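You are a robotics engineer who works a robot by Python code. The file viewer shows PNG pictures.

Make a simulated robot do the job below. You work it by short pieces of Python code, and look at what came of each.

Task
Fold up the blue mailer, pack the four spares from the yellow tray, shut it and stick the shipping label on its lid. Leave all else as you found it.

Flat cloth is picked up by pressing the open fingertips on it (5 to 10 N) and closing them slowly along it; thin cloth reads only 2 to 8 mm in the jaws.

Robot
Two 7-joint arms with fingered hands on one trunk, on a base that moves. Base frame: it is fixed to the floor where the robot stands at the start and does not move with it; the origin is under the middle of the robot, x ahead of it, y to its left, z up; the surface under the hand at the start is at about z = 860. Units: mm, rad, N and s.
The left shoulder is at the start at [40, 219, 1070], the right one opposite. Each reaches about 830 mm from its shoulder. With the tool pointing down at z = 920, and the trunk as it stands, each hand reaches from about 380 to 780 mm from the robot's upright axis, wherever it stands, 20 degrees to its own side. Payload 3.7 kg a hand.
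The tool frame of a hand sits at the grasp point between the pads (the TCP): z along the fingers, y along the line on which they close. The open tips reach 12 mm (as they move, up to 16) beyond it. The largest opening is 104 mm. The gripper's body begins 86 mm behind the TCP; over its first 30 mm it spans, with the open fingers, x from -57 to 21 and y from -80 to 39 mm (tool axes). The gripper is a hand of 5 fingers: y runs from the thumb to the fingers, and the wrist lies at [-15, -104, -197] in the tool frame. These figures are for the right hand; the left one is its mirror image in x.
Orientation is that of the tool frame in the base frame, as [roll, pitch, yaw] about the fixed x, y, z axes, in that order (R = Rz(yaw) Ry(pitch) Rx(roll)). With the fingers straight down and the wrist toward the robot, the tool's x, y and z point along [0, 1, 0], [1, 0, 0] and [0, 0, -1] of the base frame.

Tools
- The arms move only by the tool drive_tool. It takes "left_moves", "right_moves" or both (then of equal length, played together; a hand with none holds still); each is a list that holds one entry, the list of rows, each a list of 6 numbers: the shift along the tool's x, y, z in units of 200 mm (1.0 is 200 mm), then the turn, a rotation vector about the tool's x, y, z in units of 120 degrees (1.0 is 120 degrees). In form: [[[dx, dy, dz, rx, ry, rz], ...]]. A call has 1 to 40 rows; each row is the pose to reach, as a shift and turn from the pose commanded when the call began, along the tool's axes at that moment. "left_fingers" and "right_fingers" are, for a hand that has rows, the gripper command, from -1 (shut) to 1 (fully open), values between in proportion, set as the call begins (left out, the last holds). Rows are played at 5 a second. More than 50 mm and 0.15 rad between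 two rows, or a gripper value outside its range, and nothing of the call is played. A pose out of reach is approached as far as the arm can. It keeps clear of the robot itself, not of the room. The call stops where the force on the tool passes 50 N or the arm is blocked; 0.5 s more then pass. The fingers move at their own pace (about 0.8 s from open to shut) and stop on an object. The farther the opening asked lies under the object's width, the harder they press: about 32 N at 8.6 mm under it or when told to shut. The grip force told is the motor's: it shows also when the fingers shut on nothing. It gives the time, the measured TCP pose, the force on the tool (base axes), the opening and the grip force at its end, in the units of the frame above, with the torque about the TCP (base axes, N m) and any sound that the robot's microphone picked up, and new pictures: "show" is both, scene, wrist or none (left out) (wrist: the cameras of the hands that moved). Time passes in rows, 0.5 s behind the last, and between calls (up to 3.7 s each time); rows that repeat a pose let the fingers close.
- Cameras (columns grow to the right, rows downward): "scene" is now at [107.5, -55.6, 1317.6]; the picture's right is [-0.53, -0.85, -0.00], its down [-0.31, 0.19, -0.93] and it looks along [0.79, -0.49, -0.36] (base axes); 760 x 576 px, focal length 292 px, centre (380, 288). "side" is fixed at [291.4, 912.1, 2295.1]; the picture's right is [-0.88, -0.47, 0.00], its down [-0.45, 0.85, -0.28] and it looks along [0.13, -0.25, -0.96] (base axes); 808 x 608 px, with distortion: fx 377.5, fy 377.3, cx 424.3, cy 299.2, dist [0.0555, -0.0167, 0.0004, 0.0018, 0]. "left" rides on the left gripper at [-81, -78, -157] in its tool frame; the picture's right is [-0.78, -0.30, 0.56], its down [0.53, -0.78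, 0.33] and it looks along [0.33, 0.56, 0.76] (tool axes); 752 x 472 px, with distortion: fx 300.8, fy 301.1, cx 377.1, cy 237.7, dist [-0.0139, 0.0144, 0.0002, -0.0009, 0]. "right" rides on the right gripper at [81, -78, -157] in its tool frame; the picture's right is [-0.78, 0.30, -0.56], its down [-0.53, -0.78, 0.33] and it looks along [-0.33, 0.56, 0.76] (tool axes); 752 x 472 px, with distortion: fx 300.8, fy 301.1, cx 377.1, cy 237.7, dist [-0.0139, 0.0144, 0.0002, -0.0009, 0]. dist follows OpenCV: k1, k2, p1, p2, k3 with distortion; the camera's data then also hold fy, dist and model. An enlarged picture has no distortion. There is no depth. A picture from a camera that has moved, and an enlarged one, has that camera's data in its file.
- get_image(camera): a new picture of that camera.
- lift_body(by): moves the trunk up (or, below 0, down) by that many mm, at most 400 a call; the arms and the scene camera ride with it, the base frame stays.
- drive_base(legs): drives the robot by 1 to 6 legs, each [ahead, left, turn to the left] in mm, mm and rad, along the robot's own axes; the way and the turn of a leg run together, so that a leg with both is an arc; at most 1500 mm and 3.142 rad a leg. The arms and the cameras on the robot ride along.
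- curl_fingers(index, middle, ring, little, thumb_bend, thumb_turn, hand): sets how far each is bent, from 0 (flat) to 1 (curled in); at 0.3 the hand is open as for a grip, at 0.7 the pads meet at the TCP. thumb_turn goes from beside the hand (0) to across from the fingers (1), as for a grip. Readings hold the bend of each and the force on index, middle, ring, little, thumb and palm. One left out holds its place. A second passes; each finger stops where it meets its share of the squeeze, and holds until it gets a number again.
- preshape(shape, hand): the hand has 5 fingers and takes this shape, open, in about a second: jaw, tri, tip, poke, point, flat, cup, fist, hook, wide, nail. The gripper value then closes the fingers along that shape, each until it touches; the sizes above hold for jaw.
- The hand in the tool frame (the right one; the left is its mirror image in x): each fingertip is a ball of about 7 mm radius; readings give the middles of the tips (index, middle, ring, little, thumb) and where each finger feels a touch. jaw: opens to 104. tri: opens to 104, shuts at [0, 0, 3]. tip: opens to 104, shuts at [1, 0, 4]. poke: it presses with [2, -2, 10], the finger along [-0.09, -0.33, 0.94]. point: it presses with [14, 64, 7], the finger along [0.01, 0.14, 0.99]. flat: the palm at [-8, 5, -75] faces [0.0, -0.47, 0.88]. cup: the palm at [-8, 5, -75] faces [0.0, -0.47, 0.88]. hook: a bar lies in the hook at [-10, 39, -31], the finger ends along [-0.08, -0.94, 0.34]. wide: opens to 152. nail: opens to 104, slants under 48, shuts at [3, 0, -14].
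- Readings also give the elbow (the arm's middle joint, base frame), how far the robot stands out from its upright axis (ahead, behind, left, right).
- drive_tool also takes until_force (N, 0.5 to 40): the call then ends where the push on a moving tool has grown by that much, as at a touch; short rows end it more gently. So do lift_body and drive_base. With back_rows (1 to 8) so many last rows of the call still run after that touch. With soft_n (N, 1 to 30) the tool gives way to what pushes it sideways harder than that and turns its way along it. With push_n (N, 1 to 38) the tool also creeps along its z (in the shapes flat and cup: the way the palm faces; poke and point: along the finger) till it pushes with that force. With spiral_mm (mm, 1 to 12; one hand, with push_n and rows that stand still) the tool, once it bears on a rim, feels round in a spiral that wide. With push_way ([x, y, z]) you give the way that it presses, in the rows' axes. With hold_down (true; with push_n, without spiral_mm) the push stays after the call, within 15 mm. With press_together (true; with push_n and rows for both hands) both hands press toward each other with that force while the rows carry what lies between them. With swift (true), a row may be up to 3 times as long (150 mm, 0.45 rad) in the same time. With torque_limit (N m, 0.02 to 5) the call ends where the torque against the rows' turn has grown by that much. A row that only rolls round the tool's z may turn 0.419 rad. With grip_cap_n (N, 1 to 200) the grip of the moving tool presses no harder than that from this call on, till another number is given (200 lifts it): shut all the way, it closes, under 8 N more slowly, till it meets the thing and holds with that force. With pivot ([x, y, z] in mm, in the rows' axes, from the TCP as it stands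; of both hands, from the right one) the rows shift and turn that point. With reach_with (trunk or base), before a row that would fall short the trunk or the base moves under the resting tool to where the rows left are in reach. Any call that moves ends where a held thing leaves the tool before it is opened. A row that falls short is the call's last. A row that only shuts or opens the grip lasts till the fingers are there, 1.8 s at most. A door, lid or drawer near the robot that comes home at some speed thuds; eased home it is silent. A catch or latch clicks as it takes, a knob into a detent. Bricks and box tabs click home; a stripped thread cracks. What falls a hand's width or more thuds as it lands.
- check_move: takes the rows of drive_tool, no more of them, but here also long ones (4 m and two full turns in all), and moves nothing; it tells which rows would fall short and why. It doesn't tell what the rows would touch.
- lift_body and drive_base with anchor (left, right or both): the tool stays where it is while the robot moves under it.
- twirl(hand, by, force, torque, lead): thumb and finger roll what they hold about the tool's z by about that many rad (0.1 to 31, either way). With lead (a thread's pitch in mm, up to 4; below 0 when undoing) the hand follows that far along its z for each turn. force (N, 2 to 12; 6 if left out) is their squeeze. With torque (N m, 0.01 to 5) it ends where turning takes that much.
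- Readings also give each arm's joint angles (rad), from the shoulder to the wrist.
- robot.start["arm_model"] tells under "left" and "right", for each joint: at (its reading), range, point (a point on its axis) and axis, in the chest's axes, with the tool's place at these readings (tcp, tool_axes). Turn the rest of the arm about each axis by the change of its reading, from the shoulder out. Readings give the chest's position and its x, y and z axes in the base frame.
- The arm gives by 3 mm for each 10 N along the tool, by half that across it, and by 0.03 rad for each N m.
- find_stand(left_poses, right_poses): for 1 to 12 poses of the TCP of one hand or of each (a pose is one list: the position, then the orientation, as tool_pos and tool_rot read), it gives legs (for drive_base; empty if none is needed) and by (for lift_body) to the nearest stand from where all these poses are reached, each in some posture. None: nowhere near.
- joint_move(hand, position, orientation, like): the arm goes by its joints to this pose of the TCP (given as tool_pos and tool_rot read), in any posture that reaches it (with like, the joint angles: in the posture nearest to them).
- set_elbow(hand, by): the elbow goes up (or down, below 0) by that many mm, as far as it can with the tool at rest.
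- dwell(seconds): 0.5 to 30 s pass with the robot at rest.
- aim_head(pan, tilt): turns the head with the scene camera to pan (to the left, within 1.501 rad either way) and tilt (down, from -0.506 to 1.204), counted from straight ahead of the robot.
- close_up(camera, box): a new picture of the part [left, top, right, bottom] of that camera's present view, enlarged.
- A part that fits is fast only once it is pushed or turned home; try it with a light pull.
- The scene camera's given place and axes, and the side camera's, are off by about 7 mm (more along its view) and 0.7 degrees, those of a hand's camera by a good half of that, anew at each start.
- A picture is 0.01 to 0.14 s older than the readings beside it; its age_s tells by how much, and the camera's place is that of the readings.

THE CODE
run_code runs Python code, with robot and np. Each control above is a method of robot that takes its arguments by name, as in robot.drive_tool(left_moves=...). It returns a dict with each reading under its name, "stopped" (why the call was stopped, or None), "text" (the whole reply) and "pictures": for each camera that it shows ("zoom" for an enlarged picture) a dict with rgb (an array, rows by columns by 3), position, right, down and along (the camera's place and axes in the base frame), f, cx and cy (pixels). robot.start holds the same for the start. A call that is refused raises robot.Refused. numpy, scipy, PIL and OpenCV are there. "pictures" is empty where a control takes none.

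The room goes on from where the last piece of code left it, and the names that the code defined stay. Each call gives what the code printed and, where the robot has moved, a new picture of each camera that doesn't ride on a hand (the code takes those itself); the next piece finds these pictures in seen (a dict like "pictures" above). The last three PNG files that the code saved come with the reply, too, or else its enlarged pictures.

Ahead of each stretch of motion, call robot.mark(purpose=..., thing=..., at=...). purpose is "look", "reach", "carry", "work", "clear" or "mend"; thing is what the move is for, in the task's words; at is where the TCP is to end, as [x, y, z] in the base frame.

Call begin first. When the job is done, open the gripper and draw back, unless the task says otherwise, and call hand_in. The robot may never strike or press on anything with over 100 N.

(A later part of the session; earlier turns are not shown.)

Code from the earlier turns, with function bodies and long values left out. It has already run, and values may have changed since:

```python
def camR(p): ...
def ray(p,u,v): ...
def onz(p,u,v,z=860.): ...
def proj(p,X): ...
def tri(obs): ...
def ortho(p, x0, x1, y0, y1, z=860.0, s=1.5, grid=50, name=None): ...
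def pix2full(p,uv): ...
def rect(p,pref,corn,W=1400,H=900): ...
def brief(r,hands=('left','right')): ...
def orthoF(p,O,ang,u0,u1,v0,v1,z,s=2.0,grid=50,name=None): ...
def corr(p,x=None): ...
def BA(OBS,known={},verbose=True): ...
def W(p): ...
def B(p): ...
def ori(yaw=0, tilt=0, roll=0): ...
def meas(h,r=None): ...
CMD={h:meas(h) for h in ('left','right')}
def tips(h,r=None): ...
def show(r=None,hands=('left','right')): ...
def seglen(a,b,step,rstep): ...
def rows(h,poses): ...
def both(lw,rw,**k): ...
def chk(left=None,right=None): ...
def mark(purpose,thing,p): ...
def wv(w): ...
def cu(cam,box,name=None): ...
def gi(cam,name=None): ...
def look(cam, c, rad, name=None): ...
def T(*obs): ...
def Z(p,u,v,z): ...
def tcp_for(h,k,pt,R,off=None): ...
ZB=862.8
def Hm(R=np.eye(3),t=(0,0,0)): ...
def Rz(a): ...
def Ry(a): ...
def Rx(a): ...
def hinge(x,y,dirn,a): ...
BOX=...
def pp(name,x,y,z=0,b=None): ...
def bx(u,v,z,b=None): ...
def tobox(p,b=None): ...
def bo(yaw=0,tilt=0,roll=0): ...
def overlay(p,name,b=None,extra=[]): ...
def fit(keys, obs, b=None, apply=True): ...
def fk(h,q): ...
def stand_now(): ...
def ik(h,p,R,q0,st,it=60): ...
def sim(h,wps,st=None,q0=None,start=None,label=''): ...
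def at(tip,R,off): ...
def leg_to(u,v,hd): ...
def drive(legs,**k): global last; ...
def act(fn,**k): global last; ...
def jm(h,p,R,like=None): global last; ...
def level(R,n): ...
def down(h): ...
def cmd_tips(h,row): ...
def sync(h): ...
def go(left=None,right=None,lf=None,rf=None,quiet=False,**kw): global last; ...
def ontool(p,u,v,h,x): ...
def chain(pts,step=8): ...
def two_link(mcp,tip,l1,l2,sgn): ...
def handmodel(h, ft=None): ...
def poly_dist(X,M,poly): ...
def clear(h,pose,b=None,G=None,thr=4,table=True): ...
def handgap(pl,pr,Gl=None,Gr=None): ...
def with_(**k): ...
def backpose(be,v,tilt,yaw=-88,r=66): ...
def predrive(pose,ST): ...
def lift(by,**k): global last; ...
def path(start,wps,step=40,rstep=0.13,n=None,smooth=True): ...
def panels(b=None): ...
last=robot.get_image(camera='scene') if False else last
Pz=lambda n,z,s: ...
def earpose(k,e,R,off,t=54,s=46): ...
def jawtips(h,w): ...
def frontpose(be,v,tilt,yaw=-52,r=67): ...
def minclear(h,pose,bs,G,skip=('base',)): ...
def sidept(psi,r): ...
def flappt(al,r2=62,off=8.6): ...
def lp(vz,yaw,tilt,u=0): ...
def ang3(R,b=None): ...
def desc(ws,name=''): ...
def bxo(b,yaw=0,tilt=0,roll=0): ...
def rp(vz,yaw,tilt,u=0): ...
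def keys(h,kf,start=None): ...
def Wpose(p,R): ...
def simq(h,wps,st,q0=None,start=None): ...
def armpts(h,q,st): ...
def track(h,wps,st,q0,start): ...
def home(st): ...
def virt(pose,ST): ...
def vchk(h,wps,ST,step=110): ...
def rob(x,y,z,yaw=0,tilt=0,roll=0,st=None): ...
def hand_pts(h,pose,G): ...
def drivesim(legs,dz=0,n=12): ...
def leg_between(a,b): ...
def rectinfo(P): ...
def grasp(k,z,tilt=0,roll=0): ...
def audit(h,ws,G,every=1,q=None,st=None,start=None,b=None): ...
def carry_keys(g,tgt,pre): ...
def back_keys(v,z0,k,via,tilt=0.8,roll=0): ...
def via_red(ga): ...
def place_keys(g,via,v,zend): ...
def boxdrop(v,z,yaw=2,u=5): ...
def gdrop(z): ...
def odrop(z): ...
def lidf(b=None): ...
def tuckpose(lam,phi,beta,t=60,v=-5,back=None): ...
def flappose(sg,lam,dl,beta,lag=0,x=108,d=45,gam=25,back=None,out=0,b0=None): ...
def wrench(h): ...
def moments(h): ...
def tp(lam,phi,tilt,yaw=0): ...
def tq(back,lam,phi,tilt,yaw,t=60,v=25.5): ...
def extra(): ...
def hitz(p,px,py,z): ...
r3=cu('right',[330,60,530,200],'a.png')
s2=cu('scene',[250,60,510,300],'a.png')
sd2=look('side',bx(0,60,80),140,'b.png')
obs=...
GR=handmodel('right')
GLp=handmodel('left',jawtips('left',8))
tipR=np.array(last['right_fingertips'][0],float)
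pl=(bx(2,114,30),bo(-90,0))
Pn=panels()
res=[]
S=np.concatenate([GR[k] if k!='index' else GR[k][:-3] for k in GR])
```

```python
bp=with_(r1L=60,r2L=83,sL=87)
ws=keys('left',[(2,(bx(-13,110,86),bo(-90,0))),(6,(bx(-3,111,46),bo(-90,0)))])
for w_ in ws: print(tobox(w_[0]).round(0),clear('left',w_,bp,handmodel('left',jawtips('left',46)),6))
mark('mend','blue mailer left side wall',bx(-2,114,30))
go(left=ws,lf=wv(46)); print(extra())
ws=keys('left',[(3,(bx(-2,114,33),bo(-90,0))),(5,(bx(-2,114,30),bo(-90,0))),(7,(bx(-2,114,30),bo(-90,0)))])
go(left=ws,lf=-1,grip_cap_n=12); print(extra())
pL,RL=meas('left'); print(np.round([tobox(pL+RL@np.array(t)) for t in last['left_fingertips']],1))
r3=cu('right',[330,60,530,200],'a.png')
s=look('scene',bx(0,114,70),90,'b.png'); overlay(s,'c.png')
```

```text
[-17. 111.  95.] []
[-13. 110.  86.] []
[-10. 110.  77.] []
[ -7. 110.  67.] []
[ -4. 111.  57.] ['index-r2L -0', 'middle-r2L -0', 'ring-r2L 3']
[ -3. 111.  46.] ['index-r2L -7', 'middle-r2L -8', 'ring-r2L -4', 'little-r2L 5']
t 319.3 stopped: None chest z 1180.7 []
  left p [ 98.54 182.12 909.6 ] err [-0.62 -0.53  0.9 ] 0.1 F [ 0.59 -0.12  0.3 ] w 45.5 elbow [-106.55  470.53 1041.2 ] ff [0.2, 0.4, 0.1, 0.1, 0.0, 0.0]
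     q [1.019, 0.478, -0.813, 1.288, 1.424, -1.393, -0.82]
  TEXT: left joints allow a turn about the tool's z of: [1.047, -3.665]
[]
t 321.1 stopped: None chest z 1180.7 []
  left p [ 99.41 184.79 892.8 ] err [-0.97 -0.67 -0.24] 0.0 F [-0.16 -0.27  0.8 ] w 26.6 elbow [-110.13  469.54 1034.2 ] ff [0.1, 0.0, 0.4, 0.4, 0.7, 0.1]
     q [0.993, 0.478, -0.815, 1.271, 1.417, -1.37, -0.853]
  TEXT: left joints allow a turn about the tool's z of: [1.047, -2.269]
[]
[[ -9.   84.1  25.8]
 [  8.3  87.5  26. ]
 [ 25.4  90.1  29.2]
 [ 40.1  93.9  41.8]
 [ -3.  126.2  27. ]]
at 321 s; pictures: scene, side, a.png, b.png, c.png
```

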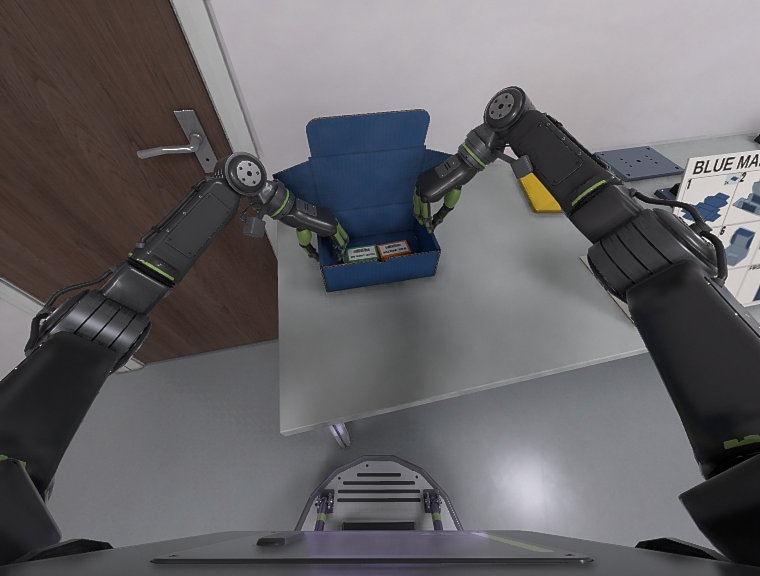

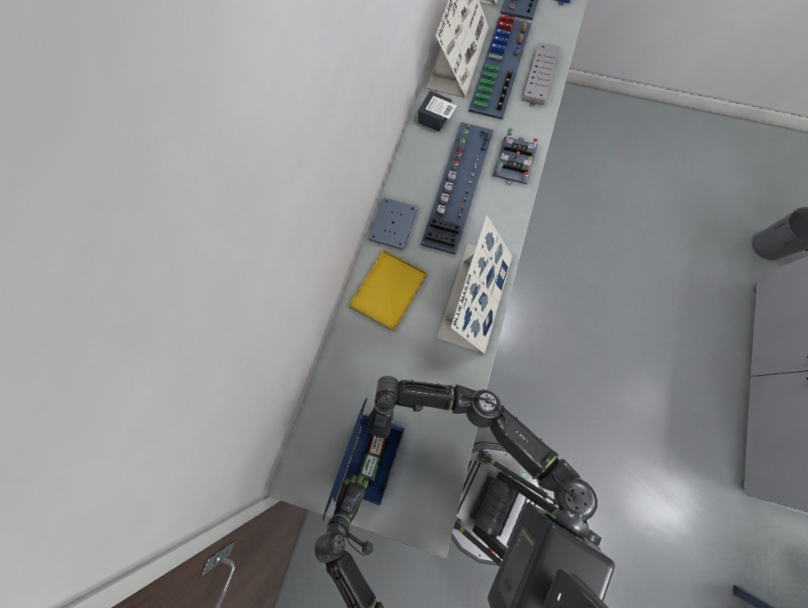

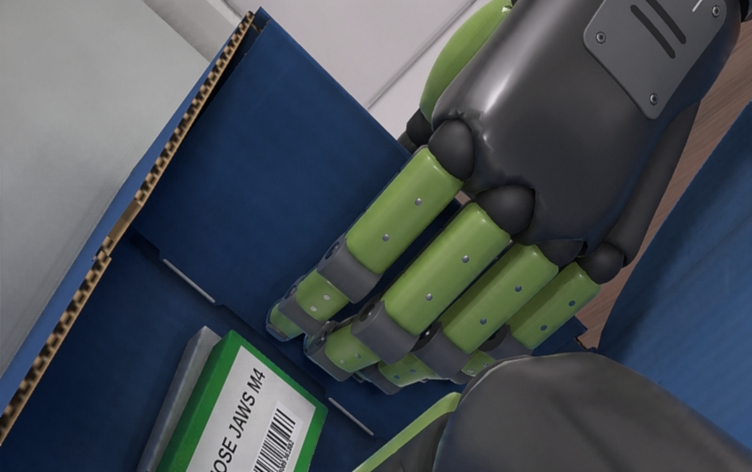

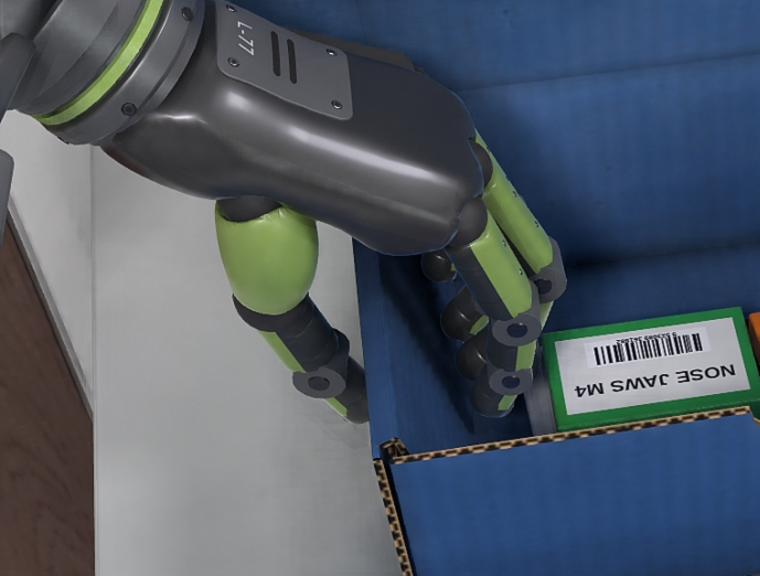

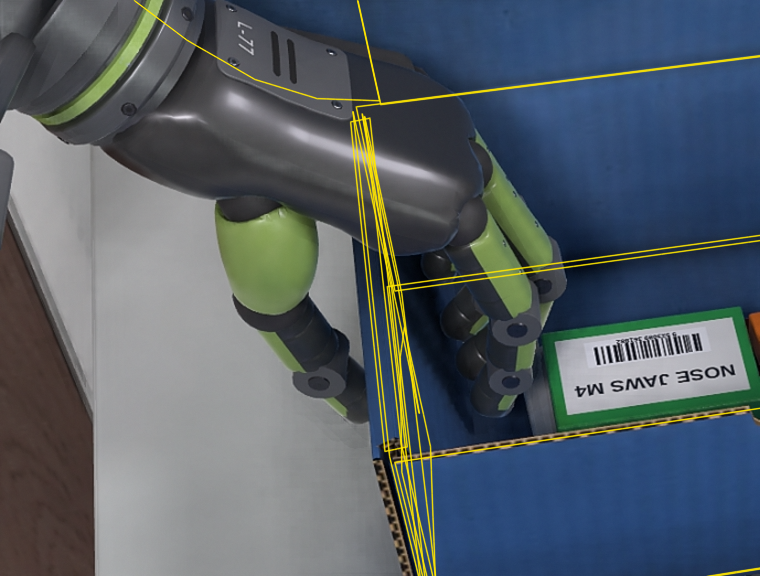

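```python
rr=robot.get_image(camera='right'); print([k for k in rr][:40]); print(rr['text'][:600])
r3=cu('right',[330,60,530,200],'a.png')
for r_ in [r_ for r_ in res if r_[1] in(15,30,45)][:14]: print(r_)
```

```text
['stopped', 'text', 'taken', 'pictures']
taken
(23, 15, 10, -20, -62, np.float64(5.8), (17, 'palm', 'middle'))
(23, 15, 10, -10, -62, np.float64(5.2), (16, 'palm', 'middle'))
(23, 15, 10, 0, -62, np.float64(4.5), (14, 'palm', 'middle'))
(23, 15, 20, -30, -62, np.float64(5.9), (18, 'camera', 'palm'))
(23, 15, 20, -30, -52, np.float64(5.9), (17, 'palm', 'middle'))
(23, 15, 20, -20, -62, np.float64(5.3), (25, 'palm', 'middle'))
(23, 15, 20, -20, -52, np.float64(5.3), (15, 'palm', 'middle'))
(23, 15, 20, -10, -62, np.float64(4.7), (23, 'palm', 'middle'))
(23, 15, 20, 0, -62, np.float64(3.9), (22, 'palm', 'middle'))
(23, 15, 20, 10, -62, np.float64(3.1), (20, 'palm', 'middle'))
(23, 15, 30, -40, -62, np.float64(6.0), (25, 'camera', 'palm'))
(23, 15, 30, -40, -52, np.float64(6.0), (21, 'camera', 'palm'))
(23, 15, 30, -30, -62, np.float64(5.5), (29, 'camera', 'index'))
(23, 15, 30, -30, -52, np.float64(5.5), (21, 'index', 'ring'))
at 321 s; pictures: a.png
```

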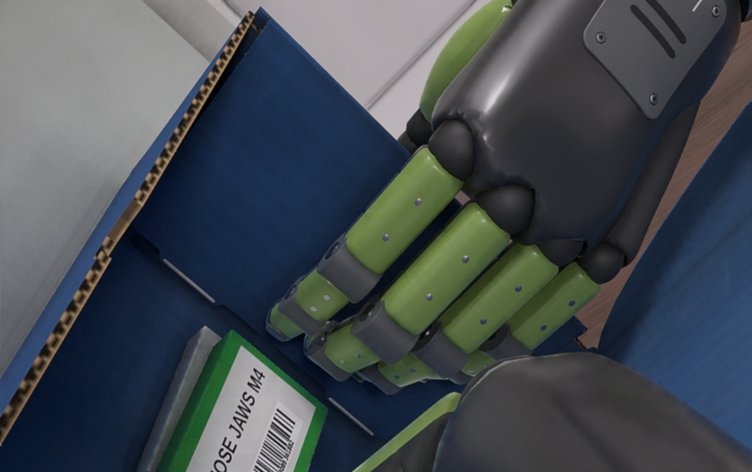

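```python
Rp=bo(15,20,-20); tgt=lambda z,v=111.5: at(bx(-58,v,z),Rp,tipR)
wsR=keys('right',[(2,(bx(-26,-112,108),bo(88,1,-1))),(7,(bx(-58,-10,135),bo(48,12,-12))),(13,tgt(110,108)),(15,tgt(103))])
q=audit('right',wsR,GR,every=2)
print([handgap(CMD['left'],w_,GLp,GR)[0] for w_ in wsR])
chk(left=[CMD['left']]*len(wsR),right=wsR)
```

```text
!! step too long right 26.4 0.179
 1 [ 74. -45. 960.] hand-box 5 r1R arm-box 27 hand-card 225 arm-card 155  m 0.43/6 e0 elbow [-204. -185. 1118.]
 3 [ 66. -29. 979.] hand-box 27 r1R arm-box 40 hand-card 225 arm-card 148  m 0.54/6 e0 elbow [-221. -209. 1109.]
 5 [ 51.  15. 992.] hand-box 46 front arm-box 65 hand-card 253 arm-card 155  m 0.85/6 e0 elbow [-253. -241. 1092.]
 7 [ 42.  63. 998.] hand-box 48 front arm-box 105 hand-card 320 arm-card 165  m 0.68/4 e0 elbow [-255. -240. 1083.]
 9 [ 41. 107. 994.] hand-box 45 front arm-box 132 hand-card 399 arm-card 175  m 0.58/4 e0 elbow [-230. -200. 1067.]
11 [ 41. 151. 986.] hand-box 37 r1L arm-box 133 hand-card 479 arm-card 214  m 0.54/6 e0 elbow [-205. -139. 1053.]
13 [ 40. 173. 977.] hand-box 21 r1L arm-box 125 hand-card 518 arm-card 242  m 0.45/6 e0 elbow [-196. -105. 1047.]
15 [ 40. 177. 970.] hand-box 14 r1L arm-box 119 hand-card 521 arm-card 245  m 0.46/6 e0 elbow [-197. -102. 1044.]
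[155, 153, 146, 133, 117, 102, 84, 66, 48, 34, 28, 24, 22, 21, 20]
every row is in reach
left fingertips at the last pose, as now bent (base frame): [[361.0, 1223.0, 889.0], [378.0, 1229.0, 889.0], [394.0, 1235.0, 892.0], [408.0, 1242.0, 905.0], [360.0, 1265.0, 890.0]]
right fingertips at the last pose, as now bent (base frame): [[307.0, 1240.0, 966.0], [311.0, 1226.0, 971.0], [320.0, 1211.0, 980.0], [322.0, 1201.0, 997.0], [306.0, 1233.0, 970.0]]
at 321 s; pictures: scene, side
```

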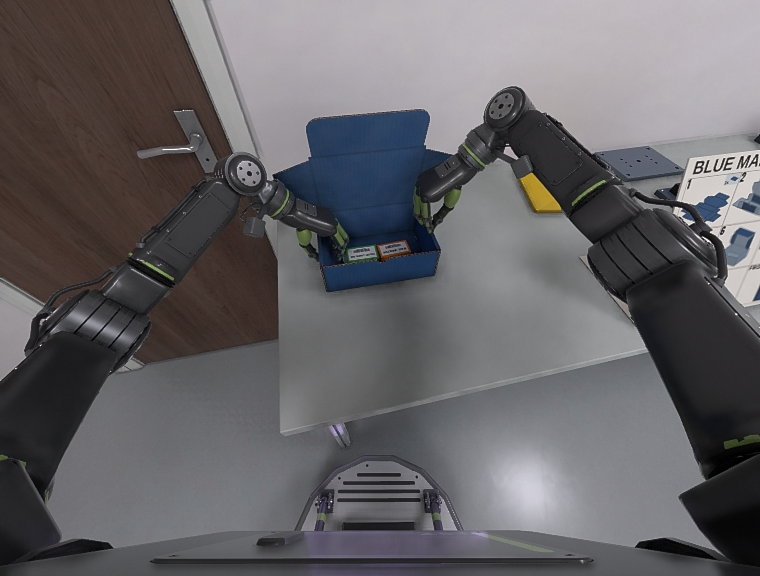

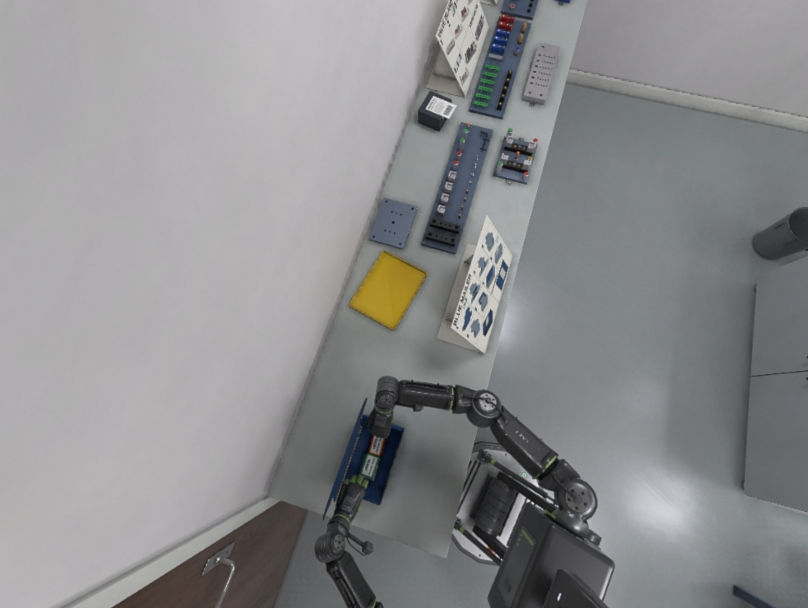

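```python
wsR=keys('right',[(2,(bx(-26,-112,108),bo(85,1,-1))),(8,(bx(-58,0,135),bo(47,12,-12))),(14,tgt(112,107)),(16,tgt(104))])
mark('reach','blue mailer left side wall',wsR[-1][0])
go(left=[CMD['left']]*len(wsR),right=wsR,lf=-1,grip_cap_n=20); print(extra())
for h in('left','right'):
    p_,R_=meas(h); print(np.round([tobox(p_+R_@np.array(t)) for t in last[h+'_fingertips']],1))
s=look('scene',bx(-30,114,70),90,'b.png'); overlay(s,'c.png')
l3=gi('left','a.png')
```

```text
t 325.4 stopped: None chest z 1178.7 []
  left p [ 99.66 184.54 893.2 ] err [-0.7  -0.83  0.26] 0.2 F [-0.28 -0.35 -0.5 ] w 17.7 elbow [-104.99  471.63 1035.2 ] ff [6.5, 3.9, 1.3, 0.5, 12.1, 0.0]
     q [0.997, 0.478, -0.815, 1.274, 1.419, -1.375, -0.848]
  right p [ 40.77 176.55 972.8 ] err [-0.3  -0.46  1.48] 0.1 F [-0.1   0.02 -0.1 ] w 0.0 elbow [-197.85 -102.94 1043.9 ] ff [0.0, 0.0, 0.0, 0.0, 0.0, 0.0]
     q [1.107, 0.082, -1.323, 1.82, 0.148, -1.566, 0.812]
  TEXT: left joints allow a turn about the tool's z of: [1.047, -0.698] | right joints allow a turn about the tool's z of: [0.873, -2.793]
[]
[[ -8.8  94.4  27.2]
 [  7.7  94.3  27.7]
 [ 24.3  93.8  31.7]
 [ 40.4  93.6  42.1]
 [ -3.8 113.8  30.5]]
[[-61.  110.  104.4]
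 [-56.3  93.5 111.7]
 [-51.4  80.5 120.6]
 [-50.6  70.3 137.3]
 [-56.4 105.7 114.5]]
at 325 s; pictures: scene, side, b.png, c.png, a.png
```

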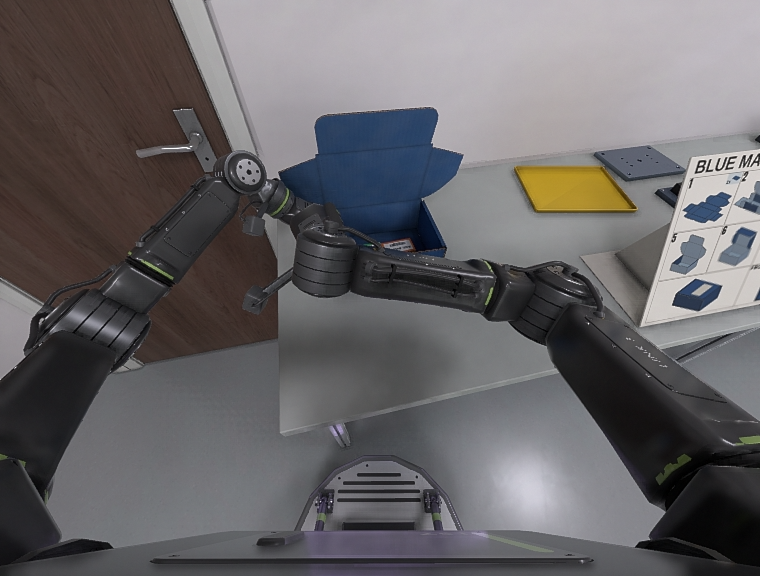

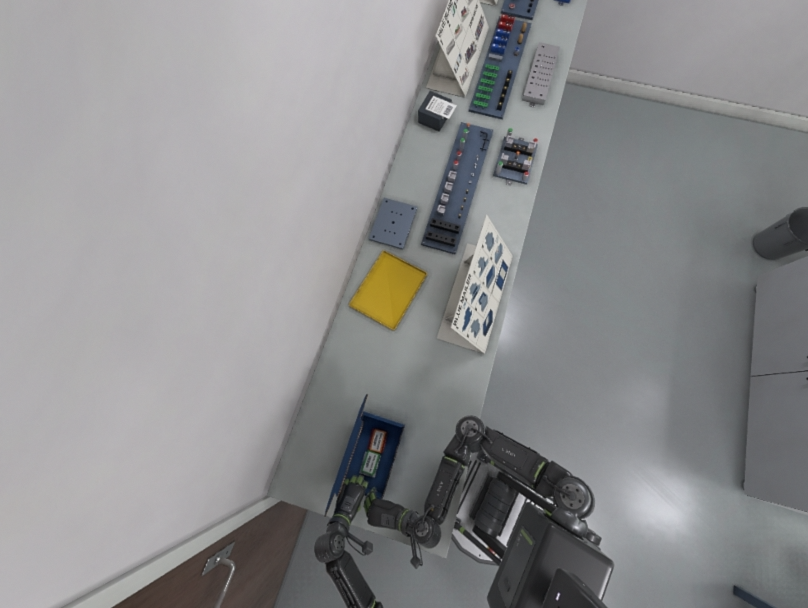

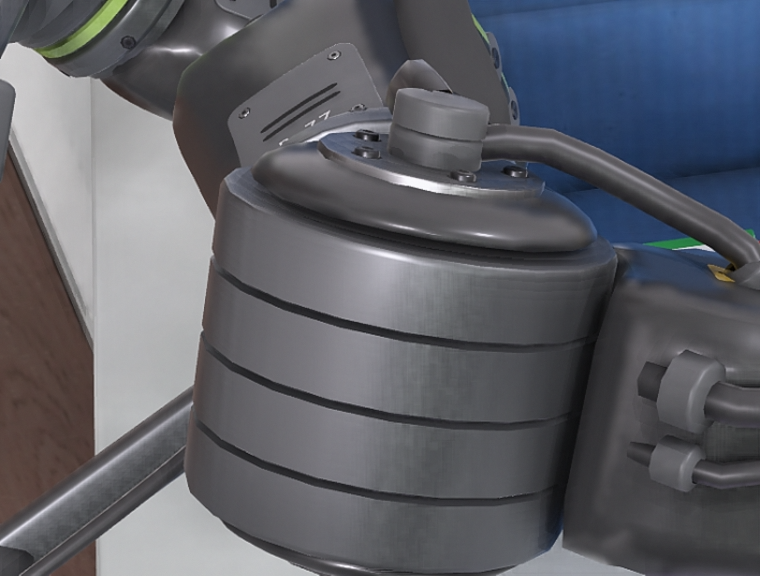

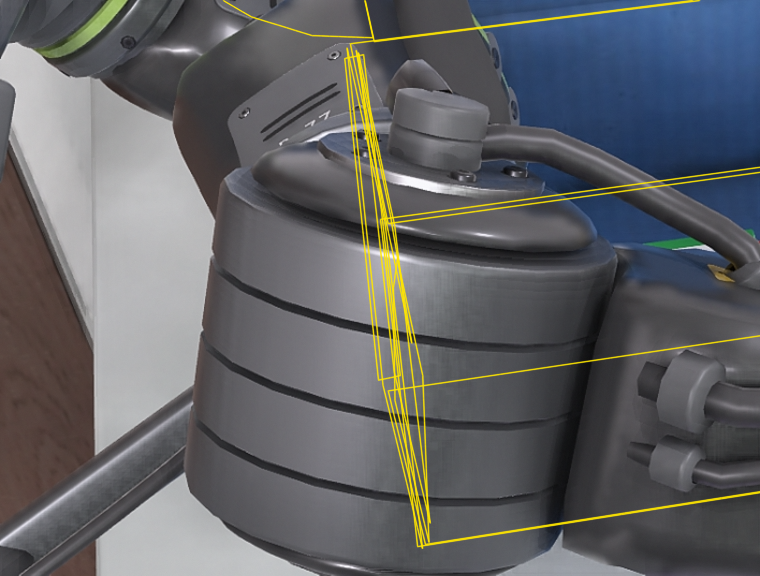

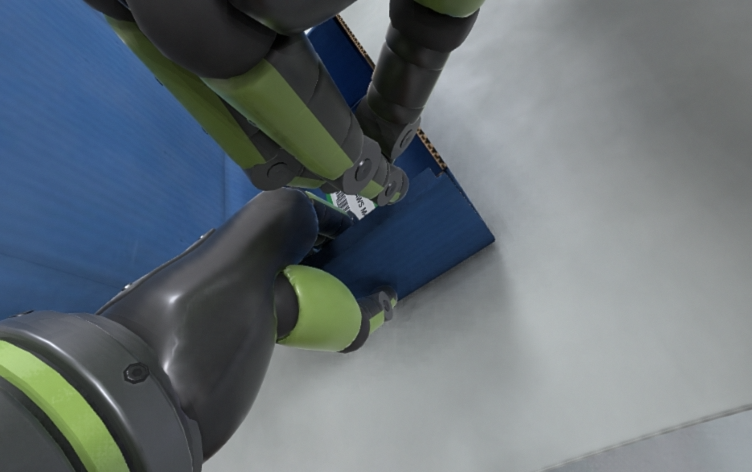

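```python
s2=cu('scene',[250,60,510,300],'a.png')
sd2=look('side',bx(0,0,80),190,'b.png')
l3=cu('left',[340,110,520,260],'c.png')
```

```text
at 325 s; pictures: a.png, b.png, c.png
```

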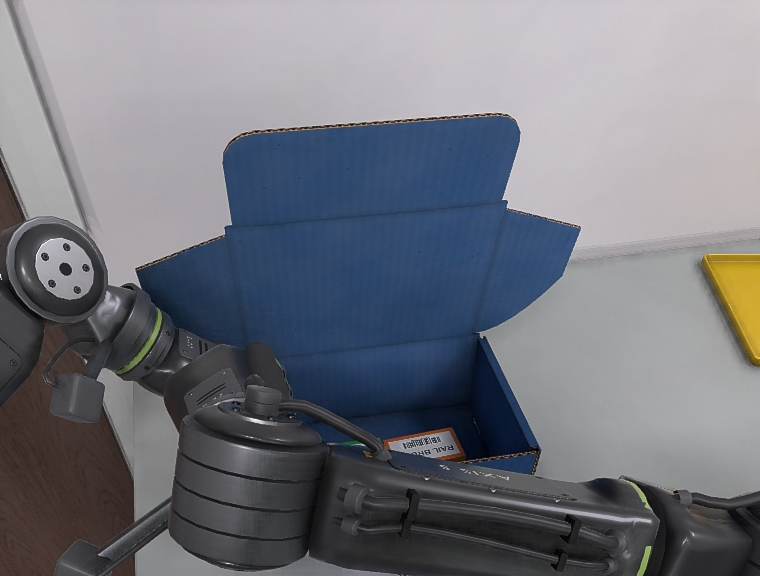

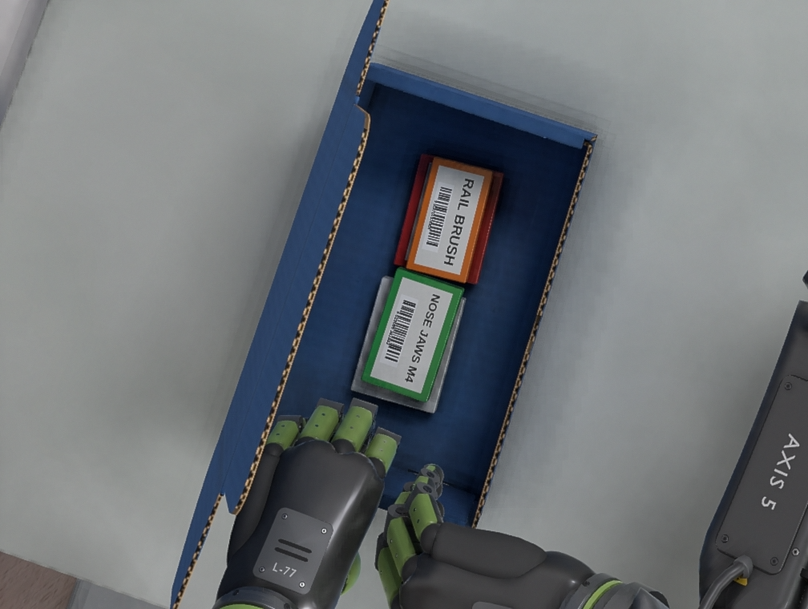

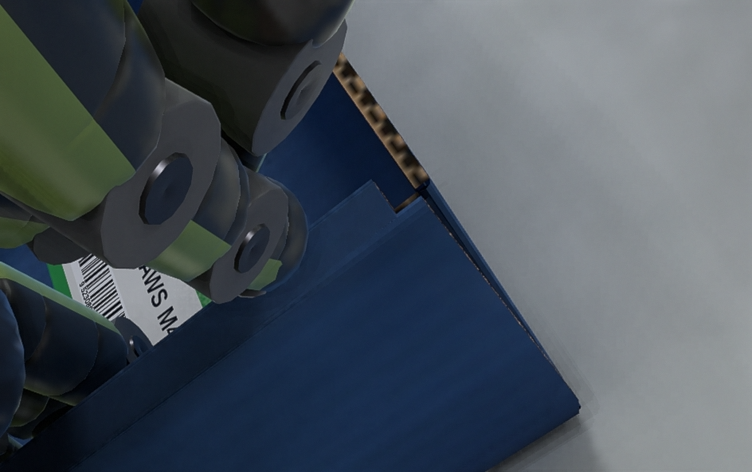

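```python
obs=[(s2,226,225,'lid',150.5,107.4),(s2,507,200,'lid',150.5,-107.4),(s2,538,451,'front',79,115.5),(sd2,594,139,'front',79,115.5),(l3,580,408,'base',-77.5,119.4,-1.4),(s2,481,334,'back',80,-115.5)]
fit(['u','v','th','lid','back'],obs)
for h in('left','right'):
    p_,R_=meas(h); print(np.round([tobox(p_+R_@np.array(t)) for t in last[h+'_fingertips']],1))
def hitu(p,px,py,u):
    oo,d=ray(corr(p),px,py); a=tobox(B(oo)); b_=tobox(B(oo+d))-a; return a+b_*(u-a[0])/b_[0]
print(hitu(l3,425,198,-77.5).round(1),hitu(l3,373,181,-74).round(1),hitu(l3,397,214,-74).round(1),hitu(l3,428,182,-78).round(1))
overlay(l3,'c.png')
```

```text
{'u': 100.6, 'v': 57.8, 'th': -0.9, 'lid': 18.1, 'back': 83.6} res mm [1.82 1.69 1.43 1.53 0.96 1.82]
[[ -9.1 108.   27.2]
 [  7.4 107.7  27.7]
 [ 24.  107.1  31.7]
 [ 40.2 106.8  42.1]
 [ -3.9 127.3  30.5]]
[[-61.1 124.  104.4]
 [-56.5 107.5 111.7]
 [-51.8  94.4 120.6]
 [-51.1  84.2 137.3]
 [-56.5 119.7 114.5]]
[-77.5  91.3  50.6] [-74.  108.3  81.7] [-74.  112.7  77.4] [-78.   42.5  -4.1]
at 325 s; pictures: c.png
```

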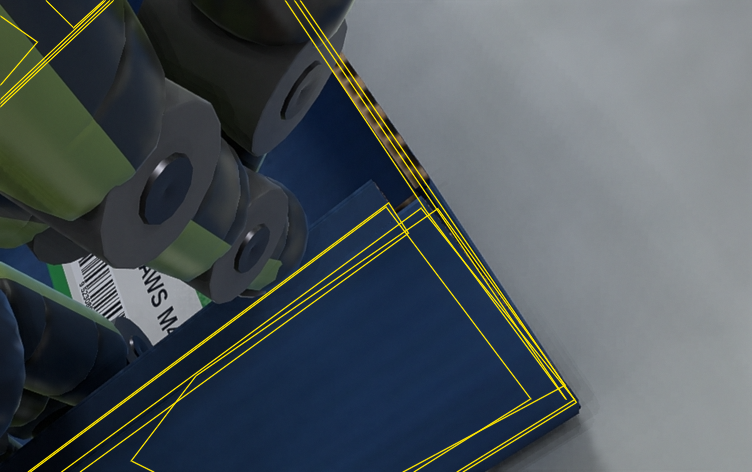

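```python
tipR=np.array(last['right_fingertips'][0],float)
Rp=CMD['right'][1]; tgt=lambda z,v=113: at(bx(-59,v,z),Rp,tipR)
wsR=keys('right',[(3,tgt(97)),(10,tgt(79))])
pl0=CMD['left']; wsL=keys('left',[(5,pl0),(10,(pl0[0]-[0,0,2.],pl0[1]))])
print([handgap(pl0,w_,handmodel('left'),handmodel('right'))[0] for w_ in wsR])
mark('work','blue mailer left side wall',tgt(88)[0])
go(left=wsL,right=wsR,until_force=17); print(extra())
for h in('left','right'):
    p_,R_=meas(h); print(np.round([tobox(p_+R_@np.array(t)) for t in last[h+'_fingertips']],1))
l3=cu('left',[340,110,520,260],'c.png')
```

```text
[19, 18, 17, 17, 16, 16, 15, 15, 14, 14]
t 328.2 stopped: stopped in row 10 (right hand): the force on the tool changed by as much as was asked; the commanded pose now lies on the row's line, as far along as the tool got chest z 1178.6 []
  left p [ 99.3  185.74 889.8 ] err [-0.8   0.62 -0.3 ] 0.2 F [0.71 0.46 0.2 ] w 15.1 elbow [-109.17  469.24 1035.8 ] ff [6.5, 4.2, 1.2, 0.4, 12.2, 0.0]
     q [0.993, 0.475, -0.815, 1.269, 1.415, -1.37, -0.853]
  right p [ 43.31 166.72 958.6 ] err [0.54 1.11 1.28] 0.5 F [-0.34  1.3   2.4 ] w 0.0 elbow [-201.91 -111.59 1036.1 ] ff [0.1, 0.1, 0.1, 0.1, 0.0, 0.1]
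     q [1.087, 0.122, -1.337, 1.829, 0.131, -1.52, 0.829]
  TEXT: left joints allow a turn about the tool's z of: [1.047, -0.873] | right joints allow a turn about the tool's z of: [1.047, -2.793] | stopped in row 10 (right hand): the force on the tool changed by as much as was asked; the commanded pose now lies on the row's line, as far along as the tool got
["stopped in row 10 (right hand): the force on the tool changed by as much as was asked; the commanded pose now lies on the row's line, as far along as the tool got"]
[[ -8.4 110.5  23.9]
 [  7.5 110.2  24.9]
 [ 23.5 108.7  27.3]
 [ 40.4 109.6  39. ]
 [ -4.  129.2  25.8]]
[[-58.4 114.2  90.2]
 [-53.8  97.7  97.4]
 [-49.1  84.5 106.3]
 [-48.5  74.1 122.9]
 [-53.8 109.8 100.4]]
at 328 s; pictures: scene, side, c.png
```

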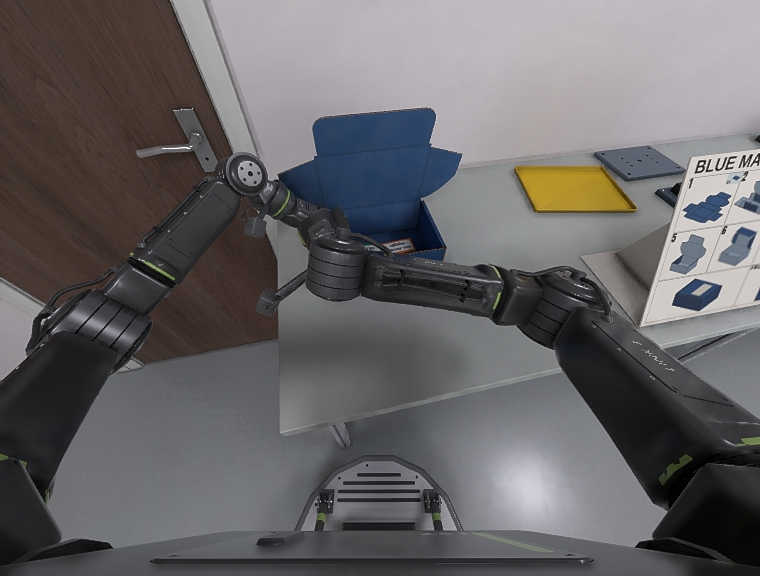

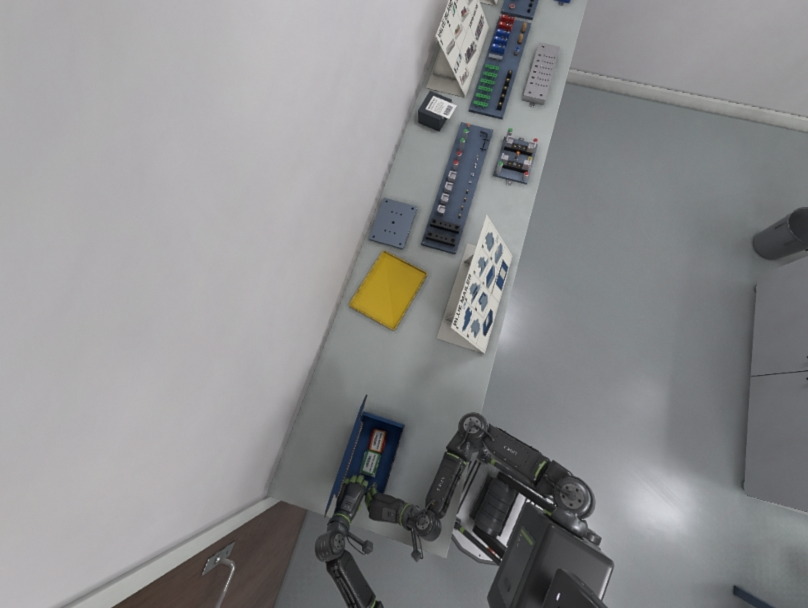

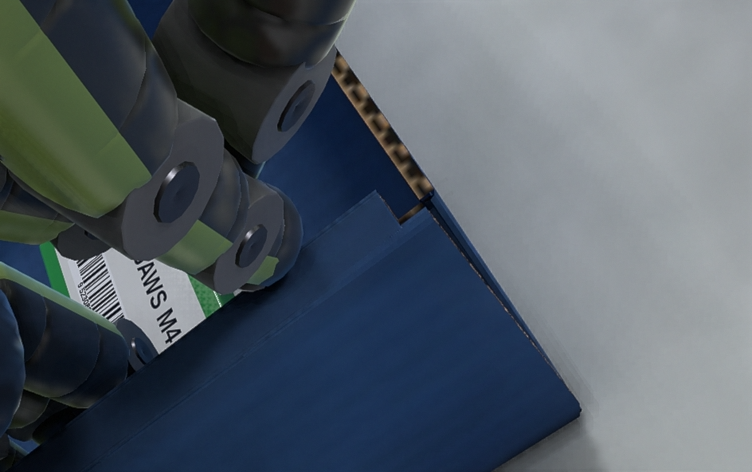

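```python
go(right=[CMD['right']]*6,push_n=15,hold_down=True,push_way=down('right')); print(extra())
p_,R_=meas('right'); print(tobox(p_+R_@np.array(last['right_fingertips'][0])).round(1))
if 'heard' not in last or not last['heard']:
    wsL=keys('left',[(4,(bx(-2,121,30),bo(-90,0))),(5,(bx(-2,121,30),bo(-90,0)))])
    go(left=wsL,lf=wv(20)); print(extra())
for h in('left','right'):
    p_,R_=meas(h); print(np.round([tobox(p_+R_@np.array(t)) for t in last[h+'_fingertips']],1))
l3=cu('left',[340,110,520,260],'c.png')
sd2=look('side',bx(0,100,40),100,'b.png')
```

```text
t 329.6 stopped: None chest z 1179.4 []
  right p [ 43.3  167.64 957.3 ] err [-0.37  2.62  7.98] 1.0 F [-0.27  0.67 16.5 ] w 0.0 elbow [-204.61 -112.76 1032.7 ] ff [0.1, 0.0, 0.1, 0.0, 0.0, 0.0]
     q [1.082, 0.122, -1.34, 1.829, 0.115, -1.515, 0.831]
  TEXT: right joints allow a turn about the tool's z of: [1.047, -2.793]
[]
[-58.4 115.2  88.9]
t 331.0 stopped: None chest z 1178.6 [('heard', 'click, click')]
  left p [101.12 179.33 891.6 ] err [ 0.34  0.63 -1.21] 0.2 F [-1.2   4.03 -0.7 ] w 13.7 elbow [-106.91  463.96 1031.9 ] ff [0.1, 0.3, 0.0, 0.1, 4.6, 0.0]
     q [1.004, 0.461, -0.82, 1.257, 1.407, -1.37, -0.836]
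  TEXT: left joints allow a turn about the tool's z of: [0.873, -1.047] | heard: click, click
['heard: click, click']
[[ -8.7 106.9  26. ]
 [  9.7 106.7  26. ]
 [ 25.5 105.5  29. ]
 [ 40.6 101.9  40.8]
 [ -1.8 128.8  26.8]]
[[-57.7 113.8  88.6]
 [-53.2  97.2  95.9]
 [-48.6  84.1 104.8]
 [-48.2  73.8 121.5]
 [-53.3 109.4  98.8]]
at 331 s; pictures: scene, side, c.png, b.png
```

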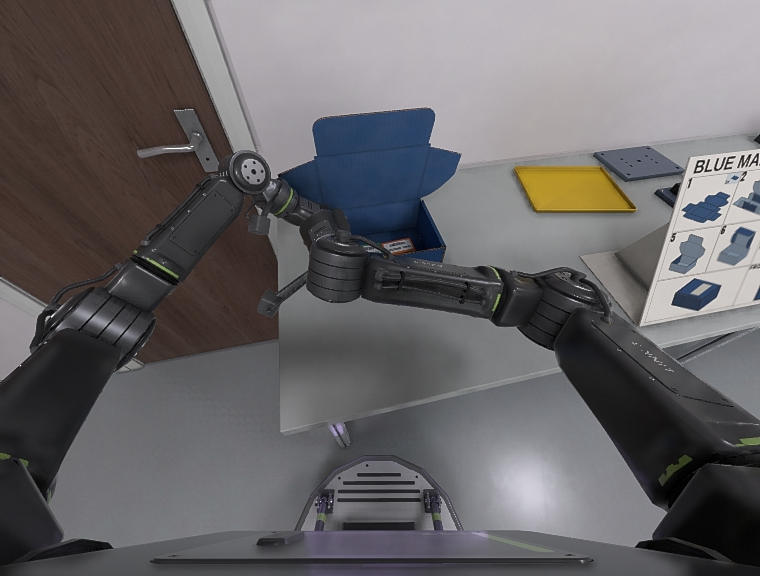

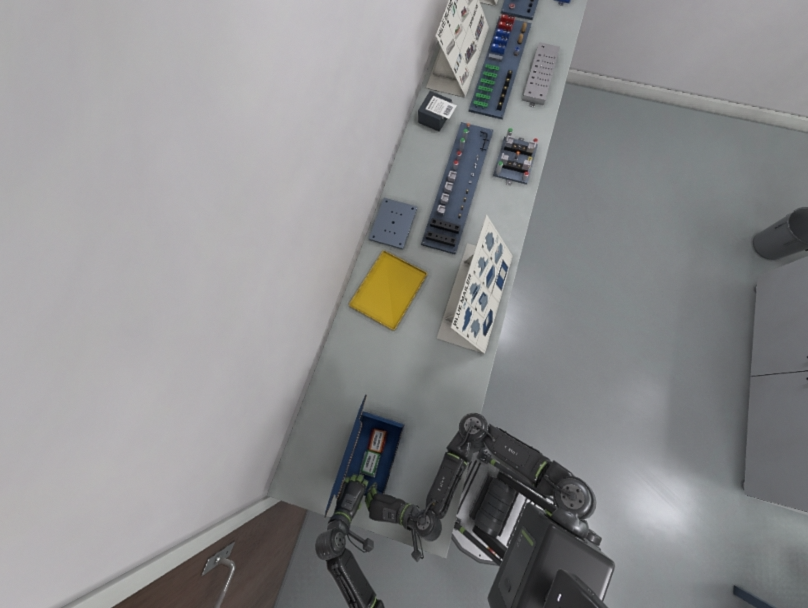

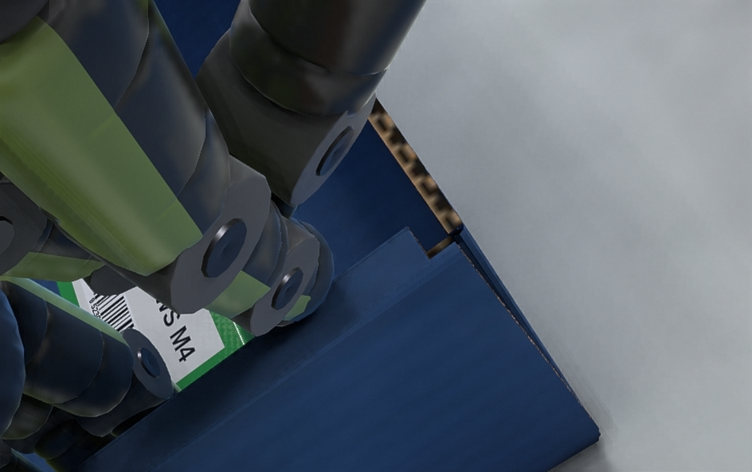

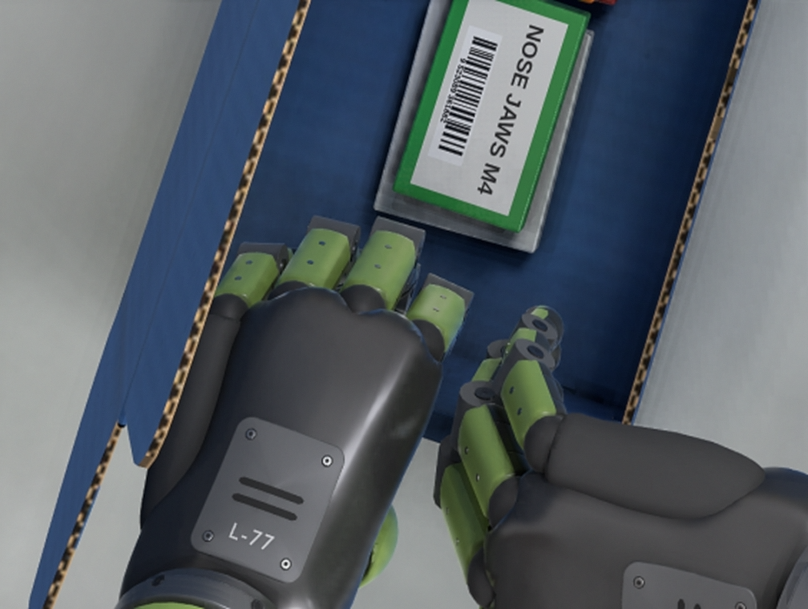

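```python
s2=cu('scene',[250,60,510,300],'a.png')
sd2=look('side',bx(20,0,120),230,'b.png')
```

```text
at 332 s; pictures: a.png, b.png
```

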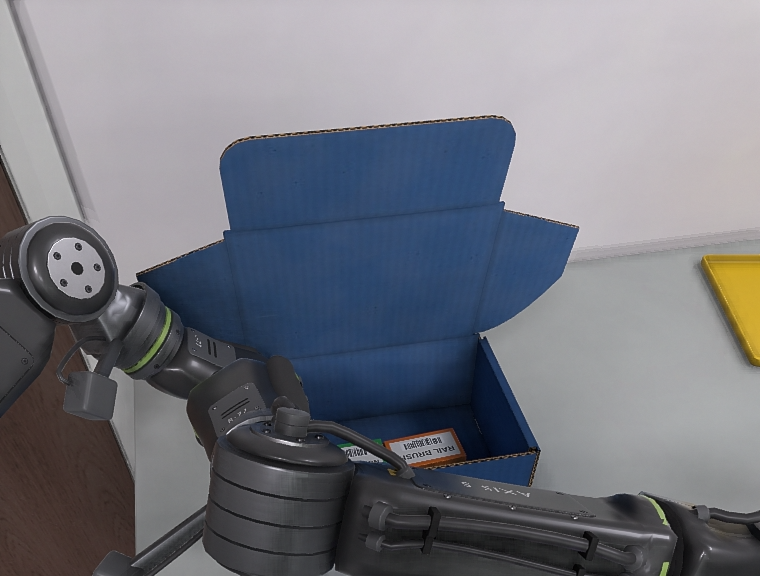

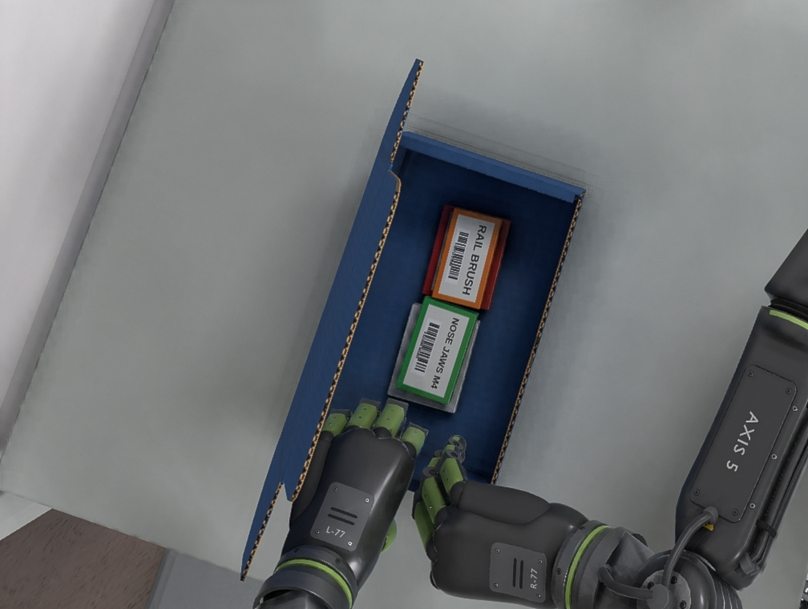

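```python
obs=[(s2,224,230,'lid',150.5,107.4),(s2,504,202,'lid',150.5,-107.4),(s2,538,451,'front',79,115.5),(sd2,583,194,'front',79,115.5),(l3,599,436,'base',-77.5,119.4,-1.4),(s2,481,334,'back',80,-115.5),
 (s2,247,138,'tuck',75,82),(s2,490,117,'tuck',75,-82),(sd2,398,202,'tuck',75,-82),(sd2,302,478,'tuck',75,82),(s2,578,227,'dR',71,118),(sd2,421,61,'dR',71,118),(s2,136,274,'dL',71,-118),(sd2,244,580,'dL',71,-118)]
fit(['u','v','th','lid','back','tuck','dR','dL'],obs)
BOX.update(r1L=88,r2L=92,r1R=88,r2R=92)
overlay(s2,'a.png');overlay(sd2,'b.png')
print(tobox(pp('tuck',60,0,0)),tobox(pp('lid',0,0,0)))
```

```text
{'u': 100.3, 'v': 59.6, 'th': -0.5, 'lid': 17.3, 'back': 84.9, 'tuck': 6.2, 'dR': 0.4, 'dL': -0.9} res mm [0.94 1.2  0.85 2.71 1.46 0.33 0.72 2.86 7.28 2.53 0.98 1.19 1.7  1.86]
[ 33.78  -0.   282.31] [84.57  0.   78.29]
at 332 s; pictures: a.png, b.png
```

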